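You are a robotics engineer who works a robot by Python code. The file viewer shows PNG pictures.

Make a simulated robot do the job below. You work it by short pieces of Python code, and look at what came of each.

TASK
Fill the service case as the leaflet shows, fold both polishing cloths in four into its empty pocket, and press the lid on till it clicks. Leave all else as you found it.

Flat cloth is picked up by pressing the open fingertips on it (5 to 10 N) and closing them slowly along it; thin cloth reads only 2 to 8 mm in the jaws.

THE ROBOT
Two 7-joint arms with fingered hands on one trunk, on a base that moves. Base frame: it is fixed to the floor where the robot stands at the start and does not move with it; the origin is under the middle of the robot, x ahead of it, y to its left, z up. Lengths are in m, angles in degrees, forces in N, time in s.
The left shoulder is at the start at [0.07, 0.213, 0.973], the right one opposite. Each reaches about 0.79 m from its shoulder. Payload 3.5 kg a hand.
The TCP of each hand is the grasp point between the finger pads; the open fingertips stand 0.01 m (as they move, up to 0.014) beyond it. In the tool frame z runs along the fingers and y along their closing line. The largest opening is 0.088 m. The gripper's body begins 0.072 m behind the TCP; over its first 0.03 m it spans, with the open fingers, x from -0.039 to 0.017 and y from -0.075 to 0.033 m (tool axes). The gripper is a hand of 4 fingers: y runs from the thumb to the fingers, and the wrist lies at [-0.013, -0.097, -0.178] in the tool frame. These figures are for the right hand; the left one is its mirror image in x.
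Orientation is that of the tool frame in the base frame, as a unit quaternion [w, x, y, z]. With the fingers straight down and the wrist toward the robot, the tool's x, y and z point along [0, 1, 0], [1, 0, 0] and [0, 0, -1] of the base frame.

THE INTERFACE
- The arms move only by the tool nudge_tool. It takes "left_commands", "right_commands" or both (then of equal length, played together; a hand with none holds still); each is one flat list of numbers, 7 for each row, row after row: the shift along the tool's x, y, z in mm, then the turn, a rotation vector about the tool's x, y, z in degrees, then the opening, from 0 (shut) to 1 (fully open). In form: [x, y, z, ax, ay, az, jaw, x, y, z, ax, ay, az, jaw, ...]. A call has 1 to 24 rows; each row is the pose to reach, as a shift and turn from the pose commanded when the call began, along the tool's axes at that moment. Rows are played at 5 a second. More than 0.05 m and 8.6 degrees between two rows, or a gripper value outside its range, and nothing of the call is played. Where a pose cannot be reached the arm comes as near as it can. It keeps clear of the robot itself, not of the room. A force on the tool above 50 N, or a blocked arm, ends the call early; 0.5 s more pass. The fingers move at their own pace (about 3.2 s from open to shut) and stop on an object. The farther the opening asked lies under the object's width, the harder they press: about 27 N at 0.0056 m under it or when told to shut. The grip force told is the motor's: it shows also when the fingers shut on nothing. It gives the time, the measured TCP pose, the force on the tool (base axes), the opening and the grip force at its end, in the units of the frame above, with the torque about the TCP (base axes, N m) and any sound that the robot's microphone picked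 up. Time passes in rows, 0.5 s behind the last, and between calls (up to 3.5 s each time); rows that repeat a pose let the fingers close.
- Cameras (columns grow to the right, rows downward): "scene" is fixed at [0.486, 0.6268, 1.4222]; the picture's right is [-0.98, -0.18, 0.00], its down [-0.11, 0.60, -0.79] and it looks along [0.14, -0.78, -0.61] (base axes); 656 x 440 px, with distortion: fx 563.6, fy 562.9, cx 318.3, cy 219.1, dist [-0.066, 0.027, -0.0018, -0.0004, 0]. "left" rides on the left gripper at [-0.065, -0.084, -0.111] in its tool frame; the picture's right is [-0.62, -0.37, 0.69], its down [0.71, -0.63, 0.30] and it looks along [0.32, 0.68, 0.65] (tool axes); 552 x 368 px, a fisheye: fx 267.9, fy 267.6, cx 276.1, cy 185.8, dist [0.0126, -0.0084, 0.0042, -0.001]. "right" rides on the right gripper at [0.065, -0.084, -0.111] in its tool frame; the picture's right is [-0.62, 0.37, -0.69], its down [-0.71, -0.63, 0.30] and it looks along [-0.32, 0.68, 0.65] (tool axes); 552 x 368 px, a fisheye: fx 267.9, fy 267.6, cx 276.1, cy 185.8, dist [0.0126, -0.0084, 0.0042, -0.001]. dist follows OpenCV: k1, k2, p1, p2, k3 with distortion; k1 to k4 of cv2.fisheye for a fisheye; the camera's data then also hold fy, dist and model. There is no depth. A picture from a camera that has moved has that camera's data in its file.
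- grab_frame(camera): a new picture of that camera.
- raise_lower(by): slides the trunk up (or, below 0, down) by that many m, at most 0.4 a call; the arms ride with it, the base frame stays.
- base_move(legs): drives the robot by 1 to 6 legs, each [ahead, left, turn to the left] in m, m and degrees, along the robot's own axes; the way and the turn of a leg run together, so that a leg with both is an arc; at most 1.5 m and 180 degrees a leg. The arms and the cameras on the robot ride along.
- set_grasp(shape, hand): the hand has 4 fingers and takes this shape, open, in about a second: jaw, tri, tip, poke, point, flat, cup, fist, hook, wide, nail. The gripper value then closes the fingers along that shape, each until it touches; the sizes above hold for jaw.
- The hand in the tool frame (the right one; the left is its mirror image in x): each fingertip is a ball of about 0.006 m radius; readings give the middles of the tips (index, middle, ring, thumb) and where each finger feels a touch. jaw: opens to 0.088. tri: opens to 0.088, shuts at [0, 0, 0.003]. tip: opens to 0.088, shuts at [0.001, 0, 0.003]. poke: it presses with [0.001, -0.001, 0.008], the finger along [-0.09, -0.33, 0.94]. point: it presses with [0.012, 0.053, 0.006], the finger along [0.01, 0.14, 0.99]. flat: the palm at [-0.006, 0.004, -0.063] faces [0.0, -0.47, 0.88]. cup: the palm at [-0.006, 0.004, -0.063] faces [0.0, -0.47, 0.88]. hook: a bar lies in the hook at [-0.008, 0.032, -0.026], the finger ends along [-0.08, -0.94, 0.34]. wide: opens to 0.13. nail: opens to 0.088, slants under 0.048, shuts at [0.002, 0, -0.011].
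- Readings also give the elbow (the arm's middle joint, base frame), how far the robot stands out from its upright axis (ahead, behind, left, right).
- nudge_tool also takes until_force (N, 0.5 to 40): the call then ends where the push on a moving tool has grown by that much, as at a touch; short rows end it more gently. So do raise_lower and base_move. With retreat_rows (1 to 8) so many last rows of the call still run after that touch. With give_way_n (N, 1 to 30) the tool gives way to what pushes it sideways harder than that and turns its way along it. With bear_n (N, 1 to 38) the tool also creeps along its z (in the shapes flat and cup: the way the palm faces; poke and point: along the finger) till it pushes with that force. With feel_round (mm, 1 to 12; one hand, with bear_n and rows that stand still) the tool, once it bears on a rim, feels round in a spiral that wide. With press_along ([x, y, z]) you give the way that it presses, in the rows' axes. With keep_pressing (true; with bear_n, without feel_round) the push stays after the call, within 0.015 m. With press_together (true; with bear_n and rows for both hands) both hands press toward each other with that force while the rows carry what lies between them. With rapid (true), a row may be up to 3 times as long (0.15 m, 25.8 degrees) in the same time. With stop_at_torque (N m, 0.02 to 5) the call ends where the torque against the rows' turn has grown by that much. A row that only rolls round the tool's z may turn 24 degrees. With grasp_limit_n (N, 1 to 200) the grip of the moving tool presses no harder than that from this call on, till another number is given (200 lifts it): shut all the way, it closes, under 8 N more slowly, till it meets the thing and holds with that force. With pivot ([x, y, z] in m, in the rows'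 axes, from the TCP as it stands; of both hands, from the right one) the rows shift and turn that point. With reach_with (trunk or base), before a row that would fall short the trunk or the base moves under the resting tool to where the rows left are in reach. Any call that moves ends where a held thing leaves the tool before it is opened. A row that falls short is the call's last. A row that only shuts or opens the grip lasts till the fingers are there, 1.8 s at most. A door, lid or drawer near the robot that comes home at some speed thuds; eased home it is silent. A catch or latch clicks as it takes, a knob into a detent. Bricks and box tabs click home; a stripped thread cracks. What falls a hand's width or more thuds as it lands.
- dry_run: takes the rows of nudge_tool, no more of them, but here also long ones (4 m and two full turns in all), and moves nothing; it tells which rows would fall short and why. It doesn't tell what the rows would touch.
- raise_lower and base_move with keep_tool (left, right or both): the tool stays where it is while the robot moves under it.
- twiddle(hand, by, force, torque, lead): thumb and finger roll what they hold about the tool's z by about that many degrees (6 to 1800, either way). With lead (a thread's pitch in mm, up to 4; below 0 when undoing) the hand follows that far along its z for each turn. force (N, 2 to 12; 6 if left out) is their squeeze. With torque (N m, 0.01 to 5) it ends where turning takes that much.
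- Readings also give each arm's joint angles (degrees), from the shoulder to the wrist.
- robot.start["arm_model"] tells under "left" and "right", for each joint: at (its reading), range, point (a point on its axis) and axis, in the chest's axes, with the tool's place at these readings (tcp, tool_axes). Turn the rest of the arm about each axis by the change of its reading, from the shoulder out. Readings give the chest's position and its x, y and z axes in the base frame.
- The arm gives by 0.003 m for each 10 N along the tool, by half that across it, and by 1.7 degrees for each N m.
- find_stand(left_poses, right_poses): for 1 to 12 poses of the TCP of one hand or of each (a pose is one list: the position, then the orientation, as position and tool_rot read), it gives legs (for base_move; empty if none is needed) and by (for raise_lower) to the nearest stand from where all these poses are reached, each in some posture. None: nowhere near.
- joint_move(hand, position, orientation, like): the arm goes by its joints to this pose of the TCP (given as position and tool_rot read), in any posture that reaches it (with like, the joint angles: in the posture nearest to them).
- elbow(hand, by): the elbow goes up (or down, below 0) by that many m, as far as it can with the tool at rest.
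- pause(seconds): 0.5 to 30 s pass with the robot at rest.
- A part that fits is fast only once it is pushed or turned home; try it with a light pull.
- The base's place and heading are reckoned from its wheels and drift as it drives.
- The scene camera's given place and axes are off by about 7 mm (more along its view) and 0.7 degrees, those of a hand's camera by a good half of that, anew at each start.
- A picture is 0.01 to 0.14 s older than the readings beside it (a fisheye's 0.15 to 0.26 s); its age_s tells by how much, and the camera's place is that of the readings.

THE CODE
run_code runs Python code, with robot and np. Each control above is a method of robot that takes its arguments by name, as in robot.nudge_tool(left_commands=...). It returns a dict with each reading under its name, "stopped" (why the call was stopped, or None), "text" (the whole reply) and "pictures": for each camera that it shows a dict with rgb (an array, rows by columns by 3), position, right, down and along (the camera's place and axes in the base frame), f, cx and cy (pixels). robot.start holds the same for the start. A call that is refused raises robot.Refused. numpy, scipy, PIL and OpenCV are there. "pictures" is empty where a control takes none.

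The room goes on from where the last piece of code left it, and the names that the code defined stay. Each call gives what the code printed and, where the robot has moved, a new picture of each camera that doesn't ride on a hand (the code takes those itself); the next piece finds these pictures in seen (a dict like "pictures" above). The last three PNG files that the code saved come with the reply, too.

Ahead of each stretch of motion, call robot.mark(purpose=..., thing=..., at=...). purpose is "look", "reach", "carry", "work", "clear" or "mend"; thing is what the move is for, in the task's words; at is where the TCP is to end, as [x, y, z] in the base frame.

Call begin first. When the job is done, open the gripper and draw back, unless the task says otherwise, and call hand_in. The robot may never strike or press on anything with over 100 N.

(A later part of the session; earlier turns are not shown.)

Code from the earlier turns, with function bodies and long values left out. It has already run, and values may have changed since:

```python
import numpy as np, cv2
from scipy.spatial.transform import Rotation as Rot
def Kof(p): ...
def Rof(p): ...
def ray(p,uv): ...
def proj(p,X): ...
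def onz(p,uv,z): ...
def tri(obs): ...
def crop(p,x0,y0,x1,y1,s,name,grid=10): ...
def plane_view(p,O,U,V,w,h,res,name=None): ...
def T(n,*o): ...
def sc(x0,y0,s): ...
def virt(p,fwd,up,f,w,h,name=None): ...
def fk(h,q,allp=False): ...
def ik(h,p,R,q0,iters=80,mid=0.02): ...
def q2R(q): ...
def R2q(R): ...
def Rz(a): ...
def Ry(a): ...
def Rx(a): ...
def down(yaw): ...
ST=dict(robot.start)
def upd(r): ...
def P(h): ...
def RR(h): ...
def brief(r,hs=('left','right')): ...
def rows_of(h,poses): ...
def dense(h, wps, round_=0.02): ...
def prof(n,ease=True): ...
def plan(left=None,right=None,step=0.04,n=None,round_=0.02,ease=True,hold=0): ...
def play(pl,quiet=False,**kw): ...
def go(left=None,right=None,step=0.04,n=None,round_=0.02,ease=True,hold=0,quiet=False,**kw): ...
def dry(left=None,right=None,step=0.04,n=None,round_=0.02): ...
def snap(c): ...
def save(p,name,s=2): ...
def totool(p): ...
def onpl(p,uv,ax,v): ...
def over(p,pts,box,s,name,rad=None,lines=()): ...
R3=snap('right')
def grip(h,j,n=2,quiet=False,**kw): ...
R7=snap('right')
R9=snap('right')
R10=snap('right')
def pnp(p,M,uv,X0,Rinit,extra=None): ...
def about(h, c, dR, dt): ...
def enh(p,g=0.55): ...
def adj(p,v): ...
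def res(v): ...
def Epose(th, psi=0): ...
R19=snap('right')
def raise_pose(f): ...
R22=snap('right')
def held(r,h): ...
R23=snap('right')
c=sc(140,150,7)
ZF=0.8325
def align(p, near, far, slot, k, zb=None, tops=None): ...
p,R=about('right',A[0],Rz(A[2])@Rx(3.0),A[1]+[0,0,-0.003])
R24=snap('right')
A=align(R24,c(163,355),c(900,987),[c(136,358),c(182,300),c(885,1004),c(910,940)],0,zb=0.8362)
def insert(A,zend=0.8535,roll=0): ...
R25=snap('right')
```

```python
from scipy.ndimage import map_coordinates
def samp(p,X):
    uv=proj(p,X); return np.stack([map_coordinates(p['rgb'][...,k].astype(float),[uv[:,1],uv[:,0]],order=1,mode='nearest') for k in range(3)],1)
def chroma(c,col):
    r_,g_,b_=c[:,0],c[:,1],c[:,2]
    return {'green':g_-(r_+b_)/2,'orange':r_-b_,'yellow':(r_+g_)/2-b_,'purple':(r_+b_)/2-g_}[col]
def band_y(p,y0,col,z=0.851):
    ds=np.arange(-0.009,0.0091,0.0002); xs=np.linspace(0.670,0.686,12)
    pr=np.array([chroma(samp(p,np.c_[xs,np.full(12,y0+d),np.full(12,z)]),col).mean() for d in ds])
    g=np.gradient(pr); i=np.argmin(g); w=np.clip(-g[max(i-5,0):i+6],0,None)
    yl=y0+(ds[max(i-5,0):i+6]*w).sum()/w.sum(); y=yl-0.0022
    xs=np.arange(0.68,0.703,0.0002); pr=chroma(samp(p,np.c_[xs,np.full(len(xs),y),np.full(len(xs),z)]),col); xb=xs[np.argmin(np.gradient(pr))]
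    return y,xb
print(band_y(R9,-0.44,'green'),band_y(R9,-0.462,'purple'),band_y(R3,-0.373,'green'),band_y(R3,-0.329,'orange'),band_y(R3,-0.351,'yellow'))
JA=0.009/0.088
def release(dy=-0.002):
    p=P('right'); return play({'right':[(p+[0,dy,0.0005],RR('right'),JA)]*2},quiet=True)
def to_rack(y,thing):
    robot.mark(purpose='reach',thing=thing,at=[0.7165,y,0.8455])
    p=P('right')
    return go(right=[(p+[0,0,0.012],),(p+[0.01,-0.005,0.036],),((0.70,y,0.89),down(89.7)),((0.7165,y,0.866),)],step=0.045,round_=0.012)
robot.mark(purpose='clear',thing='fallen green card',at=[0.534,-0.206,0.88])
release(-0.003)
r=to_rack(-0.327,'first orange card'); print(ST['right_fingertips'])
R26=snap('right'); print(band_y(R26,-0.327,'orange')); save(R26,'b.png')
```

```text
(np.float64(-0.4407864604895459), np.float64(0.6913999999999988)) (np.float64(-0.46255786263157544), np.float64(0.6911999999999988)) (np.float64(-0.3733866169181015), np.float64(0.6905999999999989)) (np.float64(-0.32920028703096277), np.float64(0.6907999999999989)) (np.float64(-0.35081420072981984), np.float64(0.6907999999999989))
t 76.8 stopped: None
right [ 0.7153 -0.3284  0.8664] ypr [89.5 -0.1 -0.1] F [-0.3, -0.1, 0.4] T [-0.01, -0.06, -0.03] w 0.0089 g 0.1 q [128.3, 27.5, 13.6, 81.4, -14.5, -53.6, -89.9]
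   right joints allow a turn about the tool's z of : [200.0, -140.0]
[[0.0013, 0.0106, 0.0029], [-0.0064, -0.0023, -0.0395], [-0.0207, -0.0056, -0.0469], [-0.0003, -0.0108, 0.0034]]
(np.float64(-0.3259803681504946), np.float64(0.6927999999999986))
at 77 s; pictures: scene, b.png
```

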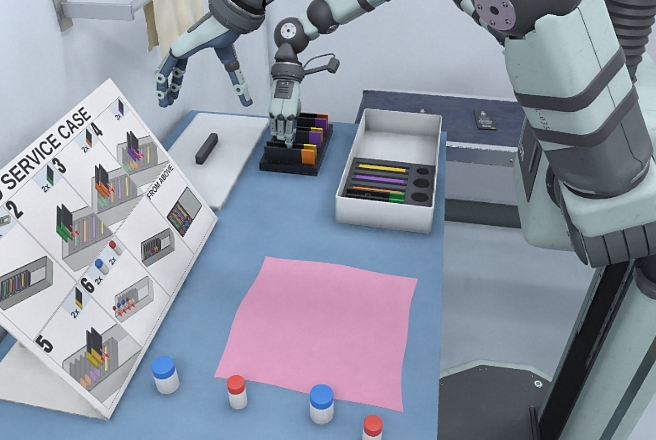

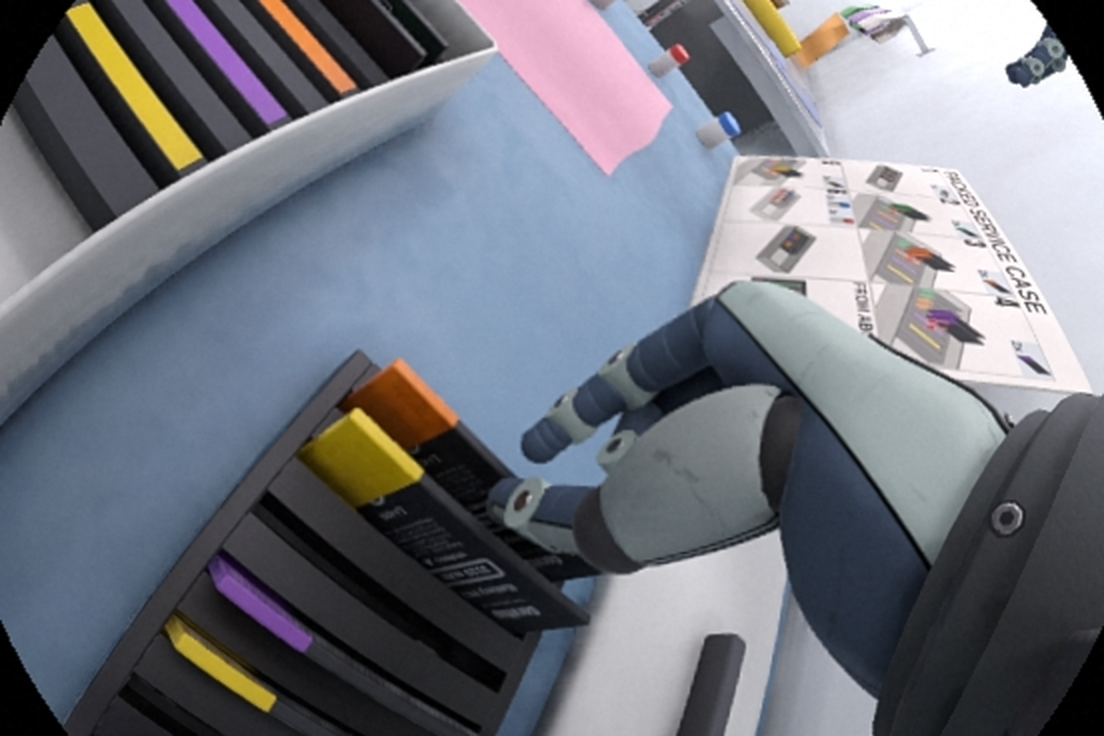

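```python
def slot_xy(k): return np.array([0.5322-0.0004*k,-0.1868-0.0200*k])
def pick_card(y,xb,yslot=None):
    x=xb+0.0253
    r=go(right=[((x,y+0.0003,0.860),down(89.7)),((x,y+0.0003,0.8455),)],n=6,round_=0.003,until_force=4)
    if r['stopped']: return None
    ys=y if yslot is None else yslot
    r=play({'right':[(np.array([x,ys+0.0003,0.8455]),down(89.7),0.0)]*4},grasp_limit_n=7); print(ST['right_fingertips'])
    return r if held(r,'right') else None
def carry_card(k,thing):
    sx,sy=slot_xy(k); robot.mark(purpose='carry',thing=thing,at=[sx,sy,0.853])
    p=P('right')
    r=go(right=[((p[0],p[1],0.918),),((sx,sy+0.001,0.918),down(88)),((sx,sy+0.001,0.8795),)],step=0.03,round_=0.012); print(ST['right_fingertips'])
    pic=snap('right'); crop(enh(pic),135,150,335,320,7,'b.png'); return pic
c=sc(135,150,7)
if pick_card(-0.326,0.6922,-0.328): H1=carry_card(2,'first orange card')
```

```text
t 79.0 stopped: None
right [ 0.7172 -0.3241  0.8459] ypr [89.4 -0.1 -0.1] F [0.0, 0.0, 0.4] T [-0.02, -0.01, -0.01] w 0.0089 g 0.1 q [125.3, 26.9, 13.9, 80.6, -15.1, -51.6, -90.4]
   right joints allow a turn about the tool's z of : [210.0, -140.0]
t 80.3 stopped: None
right [ 0.718  -0.3283  0.8453] ypr [89.8  0.1  0.2] F [-0.1, -0.1, 0.7] T [0.0, -0.03, -0.03] w 0.0019 g 6.7 q [124.8, 27.3, 13.9, 79.7, -15.5, -52.7, -90.7]
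   left_mean force : [0.13, 0.03, -0.07]
   right_mean force : [-0.13, -0.12, 0.84]
   right_touch : [[0.0006, 0.0028, 0.0023], None, None, [0.0008, -0.0012, 0.002]]
   right joints allow a turn about the tool's z of : [210.0, -140.0]
[[0.002, 0.0054, 0.0033], [-0.0067, -0.0035, -0.0444], [-0.0207, -0.0061, -0.0506], [-0.0001, -0.0061, 0.0019]]
t 83.4 stopped: None
right [ 0.5306 -0.225   0.8803] ypr [88.2  0.5  0. ] F [-0.1, -0.2, 0.1] T [-0.01, -0.02, 0.0] w 0.0015 g 6.7 q [152.4, 26.4, 14.2, 132.4, -7.8, -21.8, -84.3]
   right_touch : [[0.0002, 0.003, 0.0032], None, None, [0.0003, -0.0027, 0.002]]
   right joints allow a turn about the tool's z of : [30.0, -110.0]
[[0.0009, 0.0053, 0.0028], [-0.0071, -0.0011, -0.0478], [-0.0209, -0.0042, -0.0535], [0.0001, -0.0068, 0.0024]]
at 83 s; pictures: scene, b.png
```

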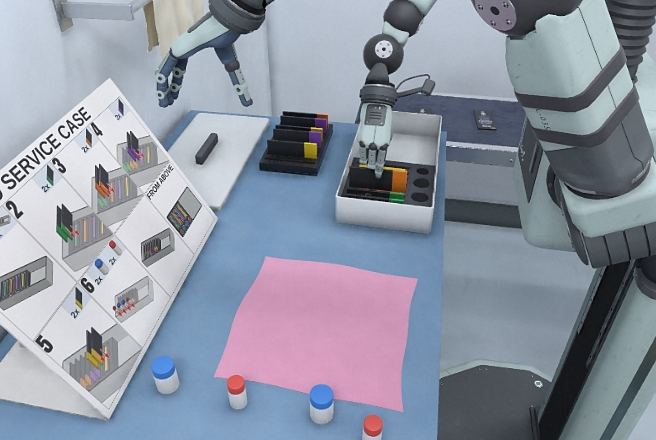

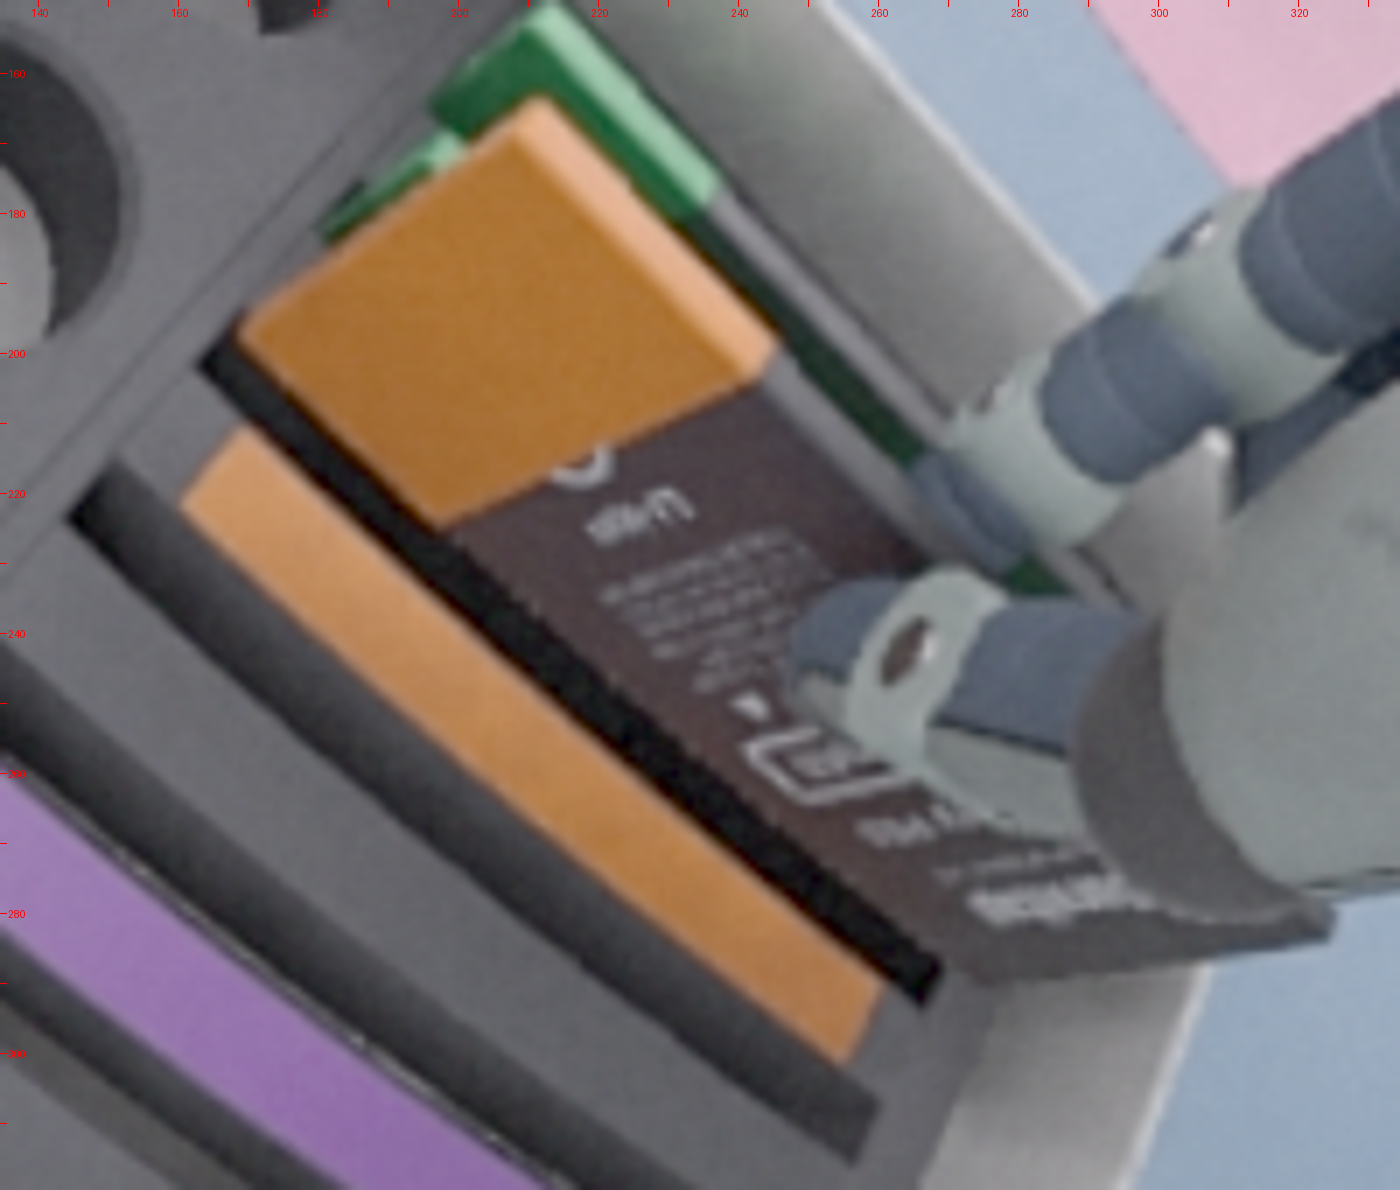

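```python
A=align(H1,c(238,337),c(970,983),[c(66,515),c(114,461),c(857,1166),c(880,1105)],1,tops=[c(510,133),c(757,383),c(1330,940)])
r=insert(A)
pic=snap('right'); crop(enh(pic),135,130,335,300,6,'b.png')
```

```text
slot [ 0.5307 -0.2273  0.8325] -1.07 len 0.1041 card [ 0.5302 -0.2273  0.8398] -0.47 len 0.1019
tops [ 0.4796 -0.2252  0.8848  0.506  -0.2252  0.8848  0.5837 -0.2261  0.8848]
shift [ 0.0005 -0.      0.    ] yaw -0.5951045851496153
t 85.2 stopped: None
right [ 0.5319 -0.2258  0.8536] ypr [87.7 -0.1  0.1] F [-0.1, -0.1, 0.0] T [0.0, -0.01, -0.02] w 0.0015 g 6.4 q [147.2, 26.7, 14.1, 132.5, -7.5, -16.9, -87.6]
   right_touch : [[0.0012, 0.0019, 0.0031], None, None, [-0.0004, -0.0023, 0.0019]]
   right joints allow a turn about the tool's z of : [30.0, -100.0]
at 85 s; pictures: scene, b.png
```

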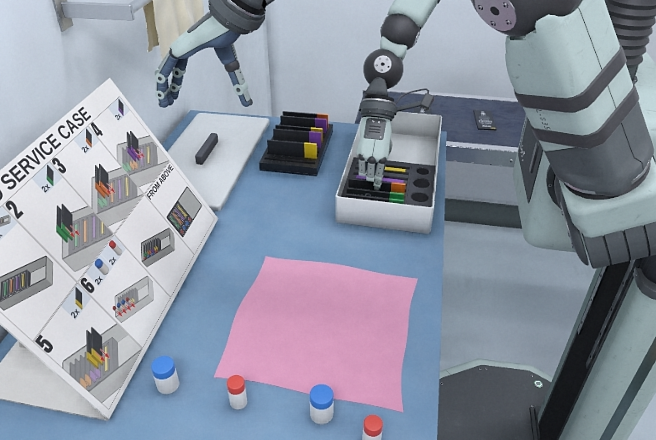

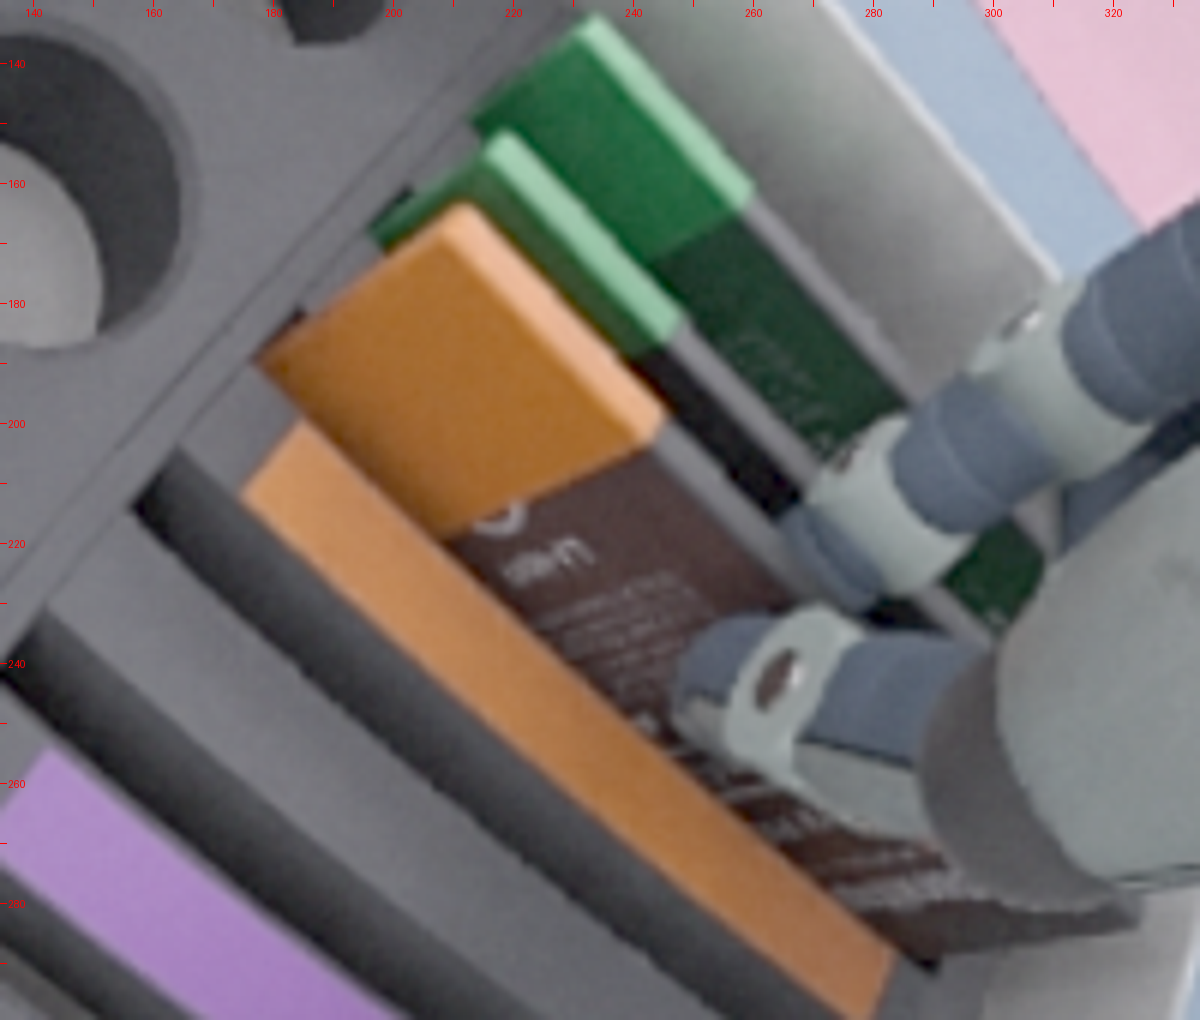

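```python
dry(right=[((0.54,-0.23,0.89),),((0.7165,-0.484,0.89),down(89.7)),((0.7165,-0.484,0.845),),((0.7165,-0.484,0.92),)],n=24)
robot.mark(purpose='clear',thing='first orange card',at=[0.532,-0.228,0.88])
release(-0.002)
r=to_rack(-0.484,'second orange card'); print(ST['right_fingertips'])
pic=snap('right'); m=band_y(pic,-0.484,'orange'); print(m); save(pic,'b.png')
```

```text
every row is in reach
right fingertips at the last pose, as now bent (base frame): [[0.715, -0.48, 0.916], [0.723, -0.485, 0.968], [0.737, -0.489, 0.973], [0.716, -0.492, 0.918]]
t 88.6 stopped: None
right [ 0.7154 -0.4849  0.8667] ypr [89.4  0.2 -0.3] F [-0.2, -0.1, 0.5] T [-0.01, -0.04, -0.02] w 0.0096 g 0.0 q [122.9, 39.5, 9.6, 61.2, -14.6, -73.8, -101.2]
   right joints allow a turn about the tool's z of : [210.0, -140.0]
[[0.0013, 0.0103, 0.003], [-0.0077, -0.004, -0.0406], [-0.0209, -0.0047, -0.047], [-0.0001, -0.0112, 0.002]]
(np.float64(-0.48382326240835377), np.float64(0.6913999999999988))
at 89 s; pictures: scene, b.png
```

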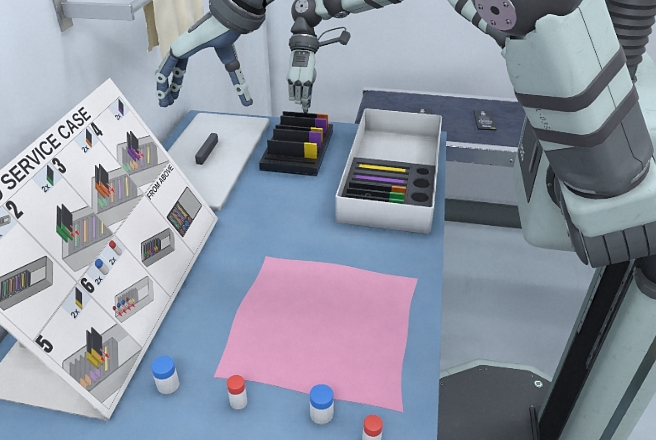

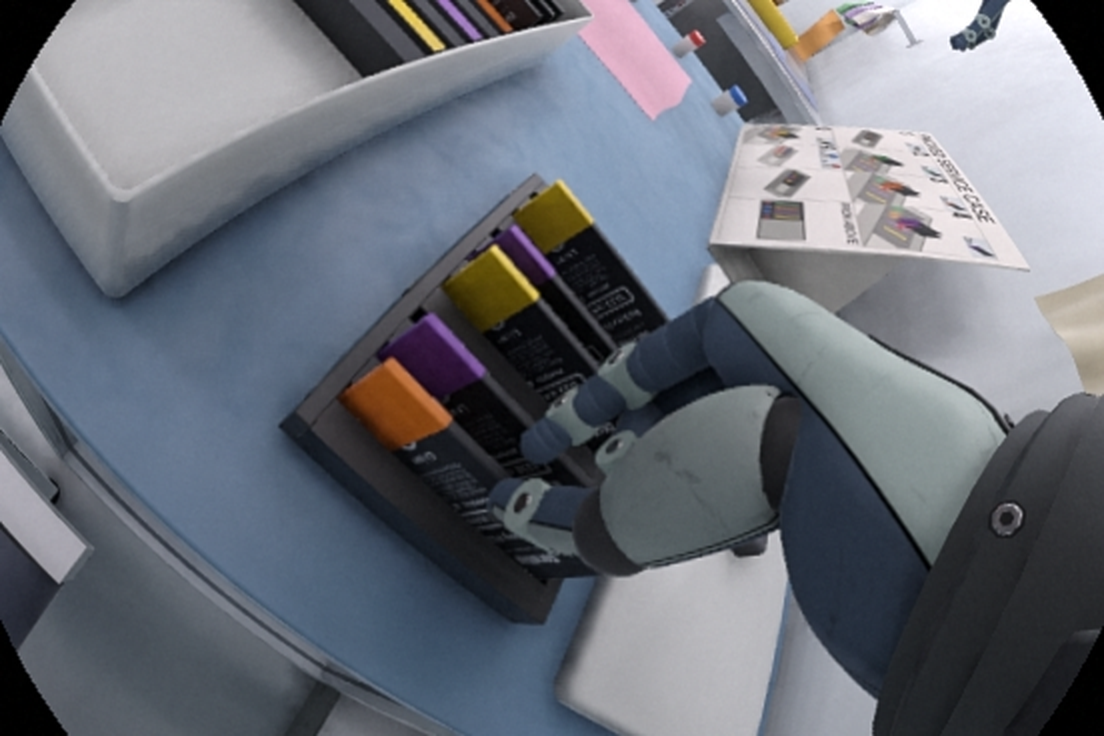

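```python
MOUNT={}
tt=[totool(x) for x in (R7,R10,R19,R22)]
print([t['position'] for t in tt])
MOUNT['right']=(np.mean([t['position'] for t in tt],0),Rot.from_matrix([Rof(t) for t in tt]).mean().as_matrix())
tl=[totool(snap('left'))]; MOUNT['left']=(tl[0]['position'],Rof(tl[0])); print(MOUNT)
def sync(h,p):
    mp,mR=MOUNT[h]; R=Rof(p).T@mR; t=p['position']-R@mp
    ST[h+'_position']=list(t); ST[h+'_tool_rot']=R2q(R)
def snap(c):
    p=dict(robot.grab_frame(camera=c)['pictures'][c])
    if c!='scene':
        sync(c,p); p['tcp']=P(c); p['R']=RR(c); p['tips']=np.array(ST[c+'_fingertips'])
    return p
print(P('right')); pic=snap('right'); print(P('right'))
m=band_y(pic,-0.484,'orange'); print(m)
if pick_card(m[0],m[1]): H1=carry_card(3,'second orange card')
```

```text
[array([ 0.0658, -0.084 , -0.1108]), array([ 0.0659, -0.0839, -0.1107]), array([ 0.0648, -0.083 , -0.1112]), array([ 0.065 , -0.0827, -0.1106])]
{'right': (array([ 0.0654, -0.0834, -0.1108]), array([[-0.6191,  0.3686, -0.6934],
       [-0.7153, -0.6292,  0.3042],
       [-0.3241,  0.6843,  0.6532]])), 'left': (array([-0.0656, -0.0827, -0.111 ]), array([[-0.6209, -0.3674,  0.6925],
       [ 0.714 , -0.6298,  0.306 ],
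       [ 0.3237,  0.6844,  0.6534]]))}
[ 0.7154 -0.4849  0.8667]
[ 0.7149 -0.4856  0.8664]
(np.float64(-0.483826207969106), np.float64(0.6913999999999988))
t 90.1 stopped: None
right [ 0.718  -0.4832  0.8456] ypr [89.9 -0.1 -0.1] F [-0.3, -0.2, 0.4] T [-0.01, -0.04, -0.02] w 0.0096 g 0.1 q [119.4, 39.6, 10.7, 60.1, -15.6, -72.4, -102.1]
   right joints allow a turn about the tool's z of : [210.0, -140.0]
t 91.3 stopped: None
right [ 0.7169 -0.4828  0.8451] ypr [89.9 -0.   0.5] F [-0.2, -0.1, 0.4] T [0.0, -0.03, -0.02] w 0.0015 g 7.0 q [119.2, 40.0, 11.1, 60.1, -15.7, -72.7, -102.0]
   left_mean force : [-0.01, -0.14, 0.06]
   right_mean force : [-0.08, -0.1, 0.5]
   right_touch : [[0.0013, 0.003, 0.0033], None, None, [0.0007, -0.0019, 0.0019]]
   right joints allow a turn about the tool's z of : [210.0, -140.0]
[[0.0003, 0.0048, 0.0028], [-0.0068, -0.0032, -0.0443], [-0.0207, -0.0049, -0.0492], [0.0001, -0.007, 0.0016]]
t 95.4 stopped: None
right [ 0.5313 -0.2448  0.8787] ypr [87.8  0.2 -0.2] F [-0.2, 0.2, 0.0] T [-0.05, -0.04, -0.01] w 0.0015 g 7.4 q [154.0, 28.5, 10.7, 132.6, -7.1, -23.3, -87.4]
   right_touch : [[0.0008, 0.0021, 0.0027], None, None, [0.0013, -0.0027, 0.0016]]
   right joints allow a turn about the tool's z of : [30.0, -110.0]
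[[0.0003, 0.0048, 0.0028], [-0.0075, -0.0027, -0.0497], [-0.0213, -0.0022, -0.0559], [0.0013, -0.0063, 0.0017]]
at 95 s; pictures: scene, b.png
```

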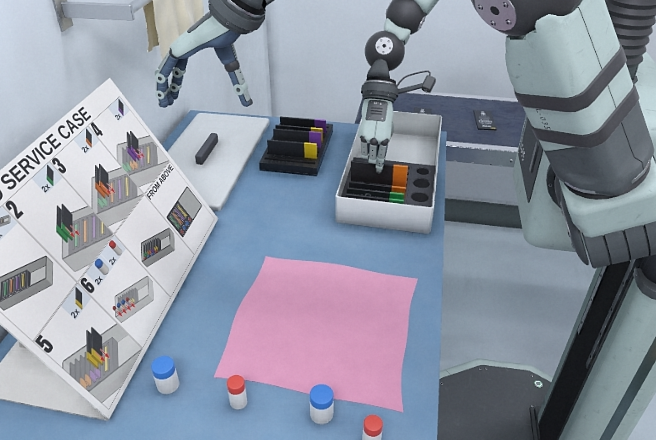

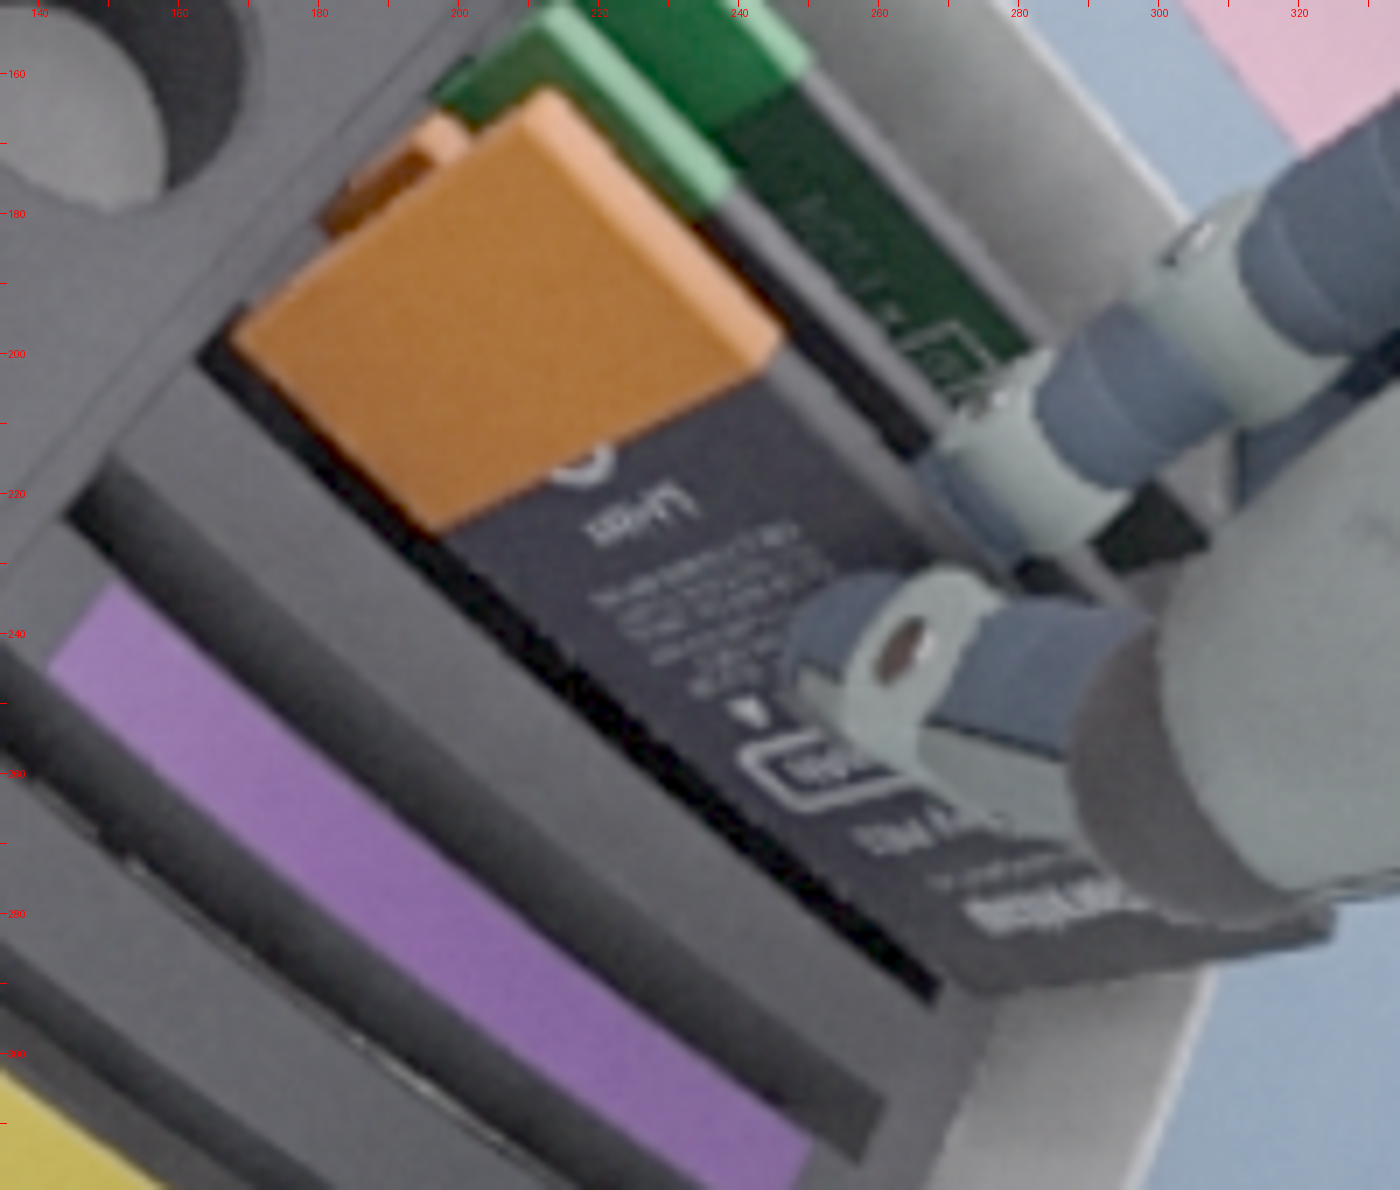

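```python
A=align(H1,c(230,340),c(975,997),[c(64,514),c(111,458),c(861,1166),c(886,1103)],1,zb=H1['tcp'][2]-0.040)
def finish(A,thing,nxt,col,y):
    r=insert(A)
    pic=snap('right'); crop(enh(pic),135,130,335,300,5,'a.png')
    if r['stopped'] or abs(r['right_ft_force'][2])>2.0: return None
    robot.mark(purpose='clear',thing=thing,at=list(P('right')+[0,0,0.03]))
    release(-0.002)
    if nxt is None: return r
    to_rack(y,nxt); print(ST['right_fingertips'])
    pic=snap('right'); m=band_y(pic,y,col); print(m); save(pic,'b.png'); return m
m=finish(A,'second orange card','first purple card','purple',-0.461)
```

```text
slot [ 0.5312 -0.248   0.8325] -1.08 len 0.1042 card [ 0.5317 -0.2486  0.8386] -0.81 len 0.1037
shift [-0.0004  0.0006  0.    ] yaw -0.2701925208460525
t 97.2 stopped: None
right [ 0.5307 -0.245   0.8533] ypr [87.8  0.2 -0.2] F [-0.2, 0.3, -0.1] T [-0.02, -0.03, -0.01] w 0.0015 g 7.2 q [149.0, 28.1, 10.3, 132.6, -7.8, -19.3, -90.3]
   right_touch : [[0.0011, 0.0019, 0.0022], None, None, [0.0021, -0.0022, 0.0026]]
   right joints allow a turn about the tool's z of : [30.0, -100.0]
t 100.5 stopped: None
right [ 0.7156 -0.4626  0.8672] ypr [89.5 -0.1  0.1] F [-0.2, 0.1, 0.4] T [-0.03, -0.03, -0.01] w 0.0078 g 0.1 q [124.6, 38.4, 9.8, 65.6, -13.7, -70.4, -100.7]
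   right joints allow a turn about the tool's z of : [210.0, -130.0]
[[0.0008, 0.0107, 0.0041], [-0.0081, -0.0032, -0.0393], [-0.0207, -0.0055, -0.0475], [-0.0001, -0.0112, 0.0022]]
(np.float64(-0.4569816677110926), np.float64(0.6915999999999988))
at 101 s; pictures: scene, a.png, b.png
```

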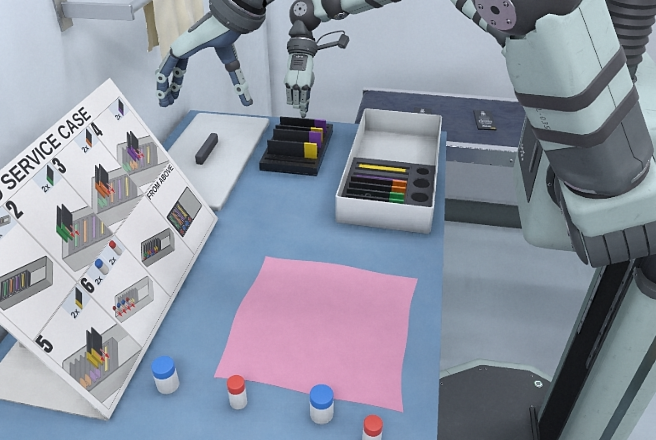

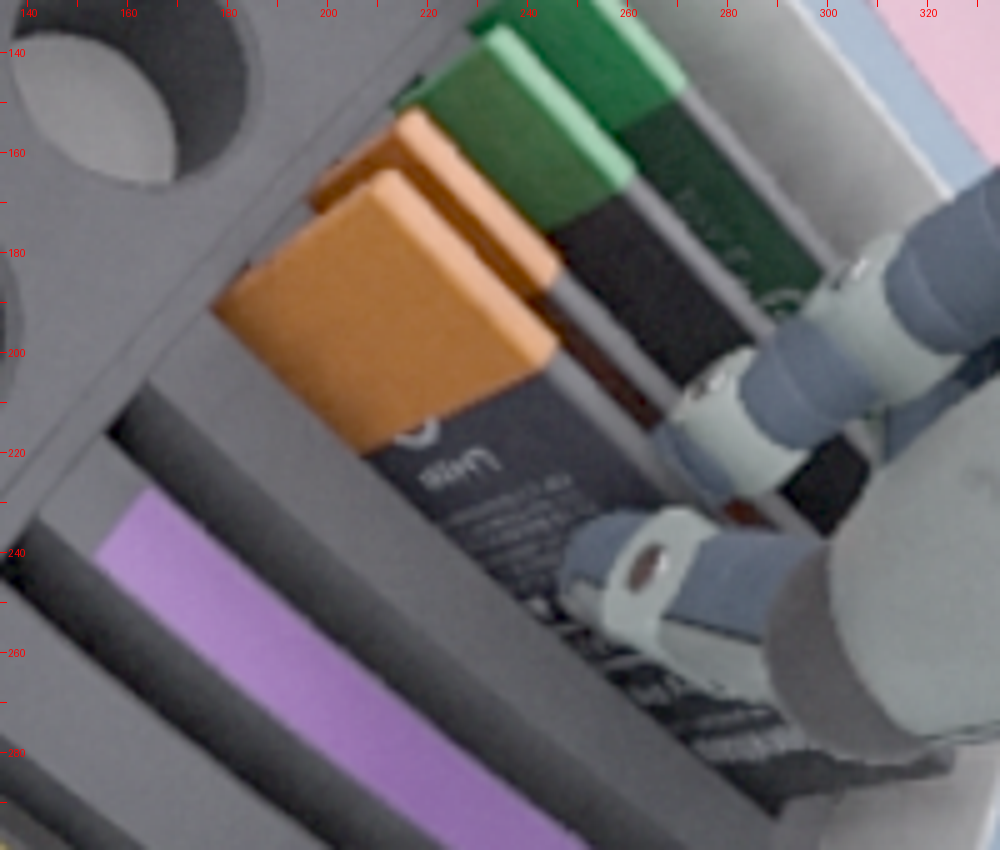

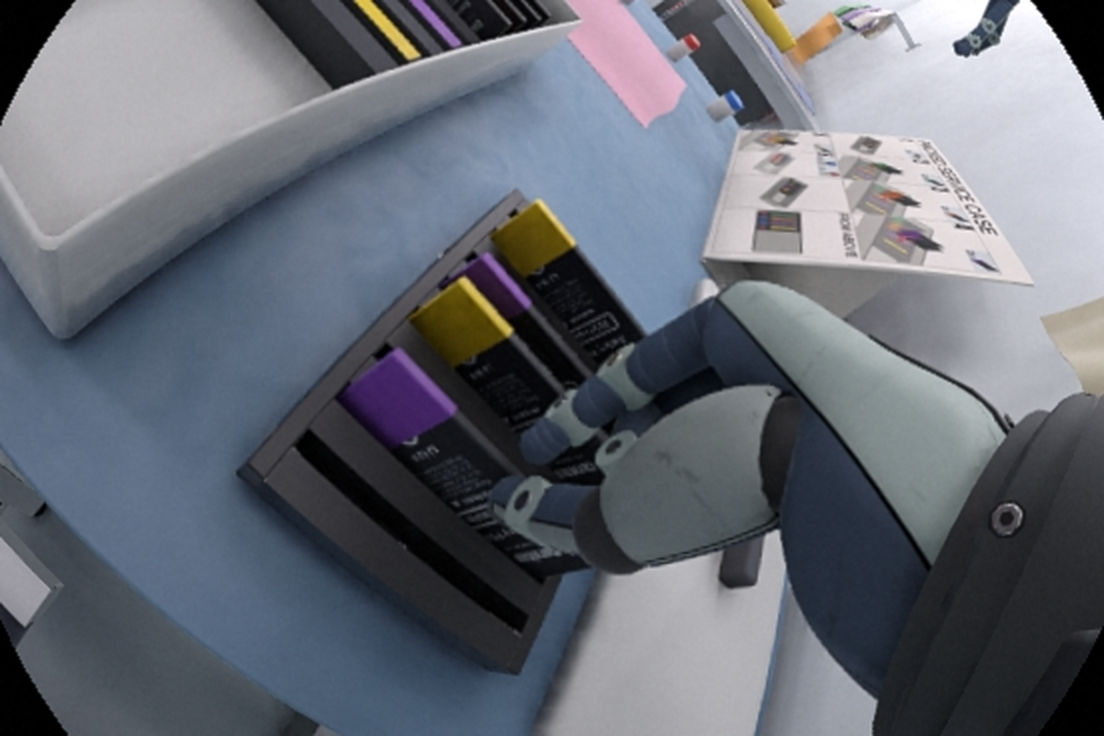

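```python
if pick_card(m[0]-0.0007,m[1]-0.0005,-0.461): H1=carry_card(4,'first purple card')
```

```text
t 102.6 stopped: None
right [ 0.7168 -0.4555  0.8452] ypr [89.4 -0.1  0.1] F [0.0, -0.1, 0.4] T [-0.02, -0.02, -0.01] w 0.0078 g 0.0 q [122.0, 38.0, 10.3, 66.1, -14.4, -67.6, -101.0]
   right joints allow a turn about the tool's z of : [210.0, -130.0]
t 103.8 stopped: None
right [ 0.7156 -0.4609  0.8459] ypr [90.  -0.1 -0.3] F [-0.1, 0.2, 0.2] T [0.0, -0.02, -0.02] w 0.0004 g 7.2 q [122.0, 38.0, 9.8, 65.5, -14.7, -68.5, -101.5]
   left_mean force : [-0.15, -0.1, -0.06]
   right_mean force : [-0.04, 0.13, 0.33]
   right_touch : [[0.0018, 0.001, 0.0043], None, None, [0.0001, -0.0029, 0.0016]]
   right joints allow a turn about the tool's z of : [210.0, -130.0]
[[0.0009, 0.0049, 0.0034], [-0.0082, -0.0033, -0.0441], [-0.0218, -0.0059, -0.0506], [-0.0001, -0.0077, 0.0022]]
t 108.0 stopped: None
right [ 0.5317 -0.2661  0.8806] ypr [88.1  0.1  0.3] F [-0.2, 0.2, -0.1] T [-0.04, -0.02, -0.01] w 0.0004 g 7.1 q [156.0, 31.7, 7.3, 132.2, -5.9, -26.5, -91.2]
   right_touch : [[0.0007, 0.0016, 0.0036], None, None, [0.0004, -0.0028, 0.0024]]
   right joints allow a turn about the tool's z of : [30.0, -110.0]
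[[0.0009, 0.0049, 0.0034], [-0.0067, -0.0026, -0.0493], [-0.0208, -0.0031, -0.0552], [-0.0001, -0.0077, 0.0022]]
at 108 s; pictures: scene, b.png
```

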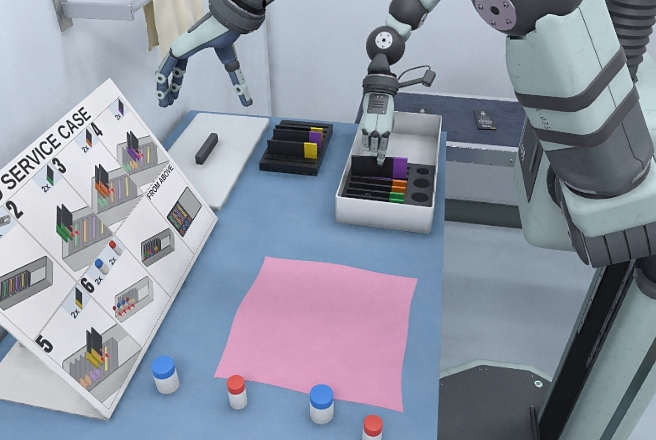

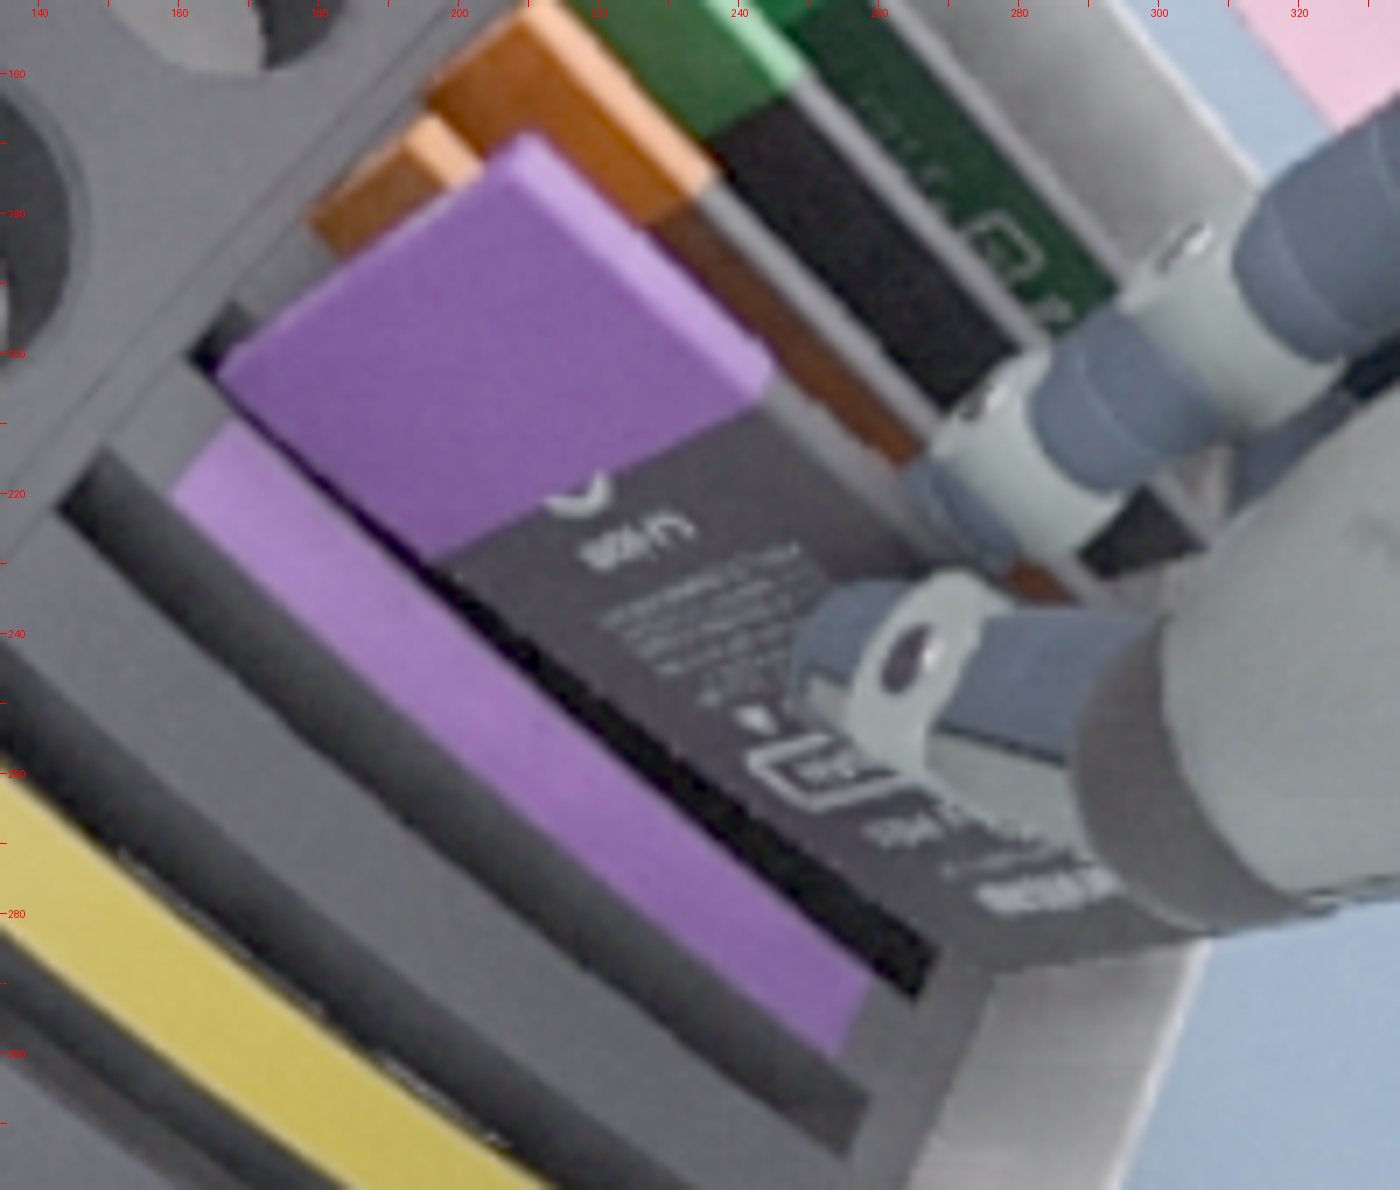

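```python
A=align(H1,c(215,376),c(985,975),[c(55,508),c(103,448),c(850,1160),c(873,1100)],1,zb=H1['tcp'][2]-0.040,tops=[c(500,167),c(760,403)])
p,R=about('right',A[0],Rz(A[2]),A[1]+[0,0,-0.004])
r=go(right=[(p,R)],n=3,until_force=2.5)
H2=snap('right'); crop(enh(H2),135,150,335,320,7,'b.png')
```

```text
slot [ 0.5314 -0.2683  0.8325] -1.0 len 0.1047 card [ 0.5328 -0.2698  0.8405] 3.12 len 0.103
tops [ 0.482  -0.2696  0.8855  0.5083 -0.268   0.8855]
shift [-0.0014  0.0015  0.    ] yaw -4.118957527622348
t 109.0 stopped: None
right [ 0.5302 -0.2648  0.8764] ypr [83.9  0.2  0. ] F [-0.1, 0.1, -0.2] T [-0.02, -0.01, -0.01] w 0.0004 g 7.5 q [156.2, 31.8, 7.1, 134.1, -5.5, -22.4, -88.3]
   right_touch : [[0.0013, 0.002, 0.0032], None, None, [-0.0004, -0.0028, 0.0017]]
   right joints allow a turn about the tool's z of : [20.0, -110.0]
at 109 s; pictures: scene, b.png
```

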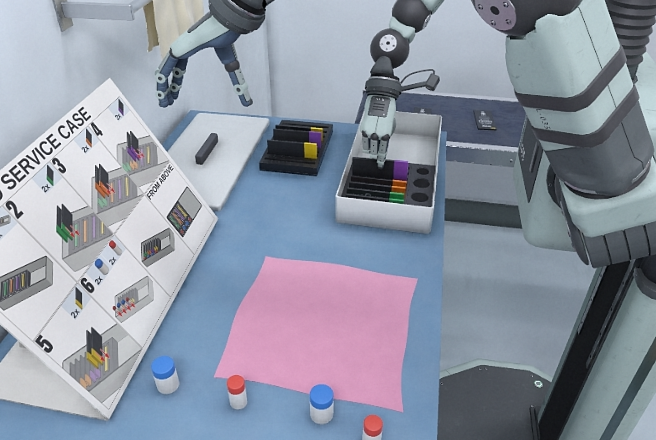

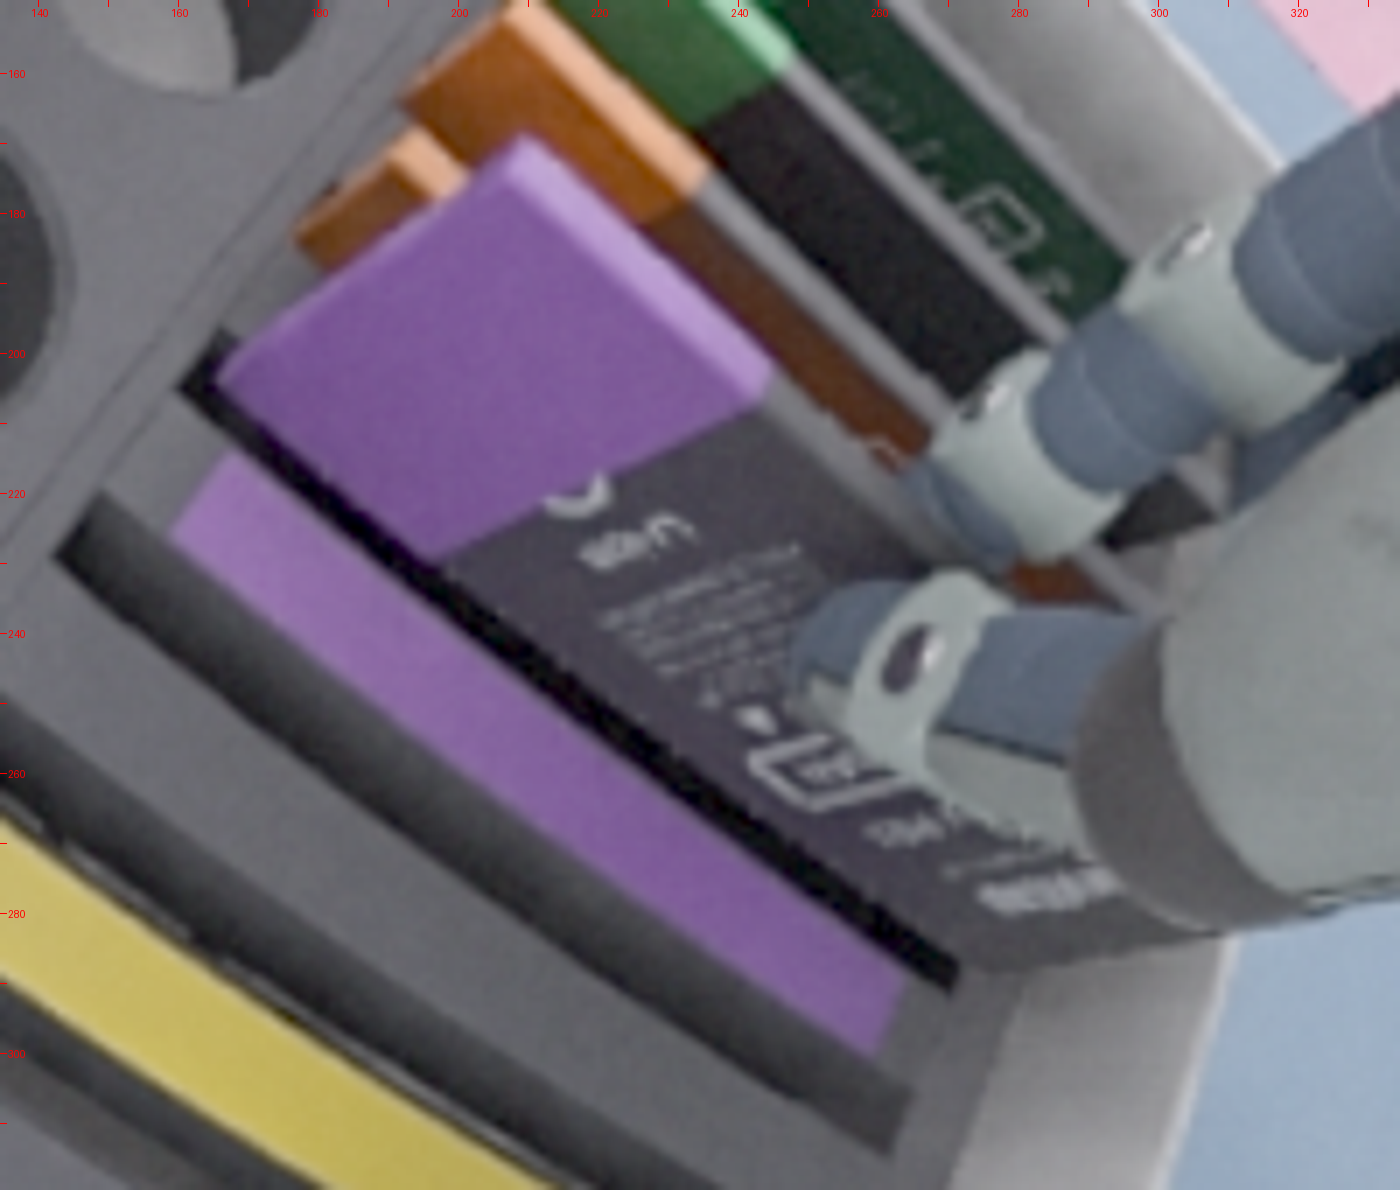

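```python
A=align(H2,c(215,381),c(985,975),[c(52,556),c(100,490),c(893,1160),c(916,1090)],1,zb=H2['tcp'][2]-0.0395)
m=finish(A,'first purple card','second purple card','purple',-0.399)
pic=snap('right'); print(band_y(pic,-0.4175,'yellow'))
```

```text
slot [ 0.5296 -0.2686  0.8325] -1.61 len 0.1047 card [ 0.5304 -0.2691  0.8367] -0.92 len 0.1023
shift [-0.0007  0.0004  0.    ] yaw -0.6987520608918029
t 110.7 stopped: None
right [ 0.5295 -0.2635  0.8537] ypr [83.3  0.2  0. ] F [-0.1, 0.1, -0.2] T [-0.03, -0.02, -0.01] w 0.0004 g 7.0 q [151.5, 31.6, 7.0, 134.2, -6.2, -18.3, -90.4]
   right_touch : [[0.0008, 0.0026, 0.003], None, None, [-0.0004, -0.0026, 0.002]]
   right joints allow a turn about the tool's z of : [20.0, -110.0]
t 113.8 stopped: None
right [ 0.7162 -0.3996  0.8662] ypr [89.8 -0.2  0.3] F [-0.2, 0.1, 0.5] T [-0.04, -0.04, -0.02] w 0.0081 g 0.2 q [127.1, 33.8, 10.9, 74.5, -14.1, -62.1, -96.2]
   right joints allow a turn about the tool's z of : [210.0, -140.0]
[[0.0015, 0.0102, 0.0038], [-0.0071, -0.0031, -0.0404], [-0.0209, -0.0058, -0.0474], [0.0004, -0.0115, 0.0026]]
(np.float64(-0.4009947370176532), np.float64(0.6917999999999987))
(np.float64(-0.41831737956175546), np.float64(0.6917999999999987))
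at 114 s; pictures: scene, a.png, b.png
```

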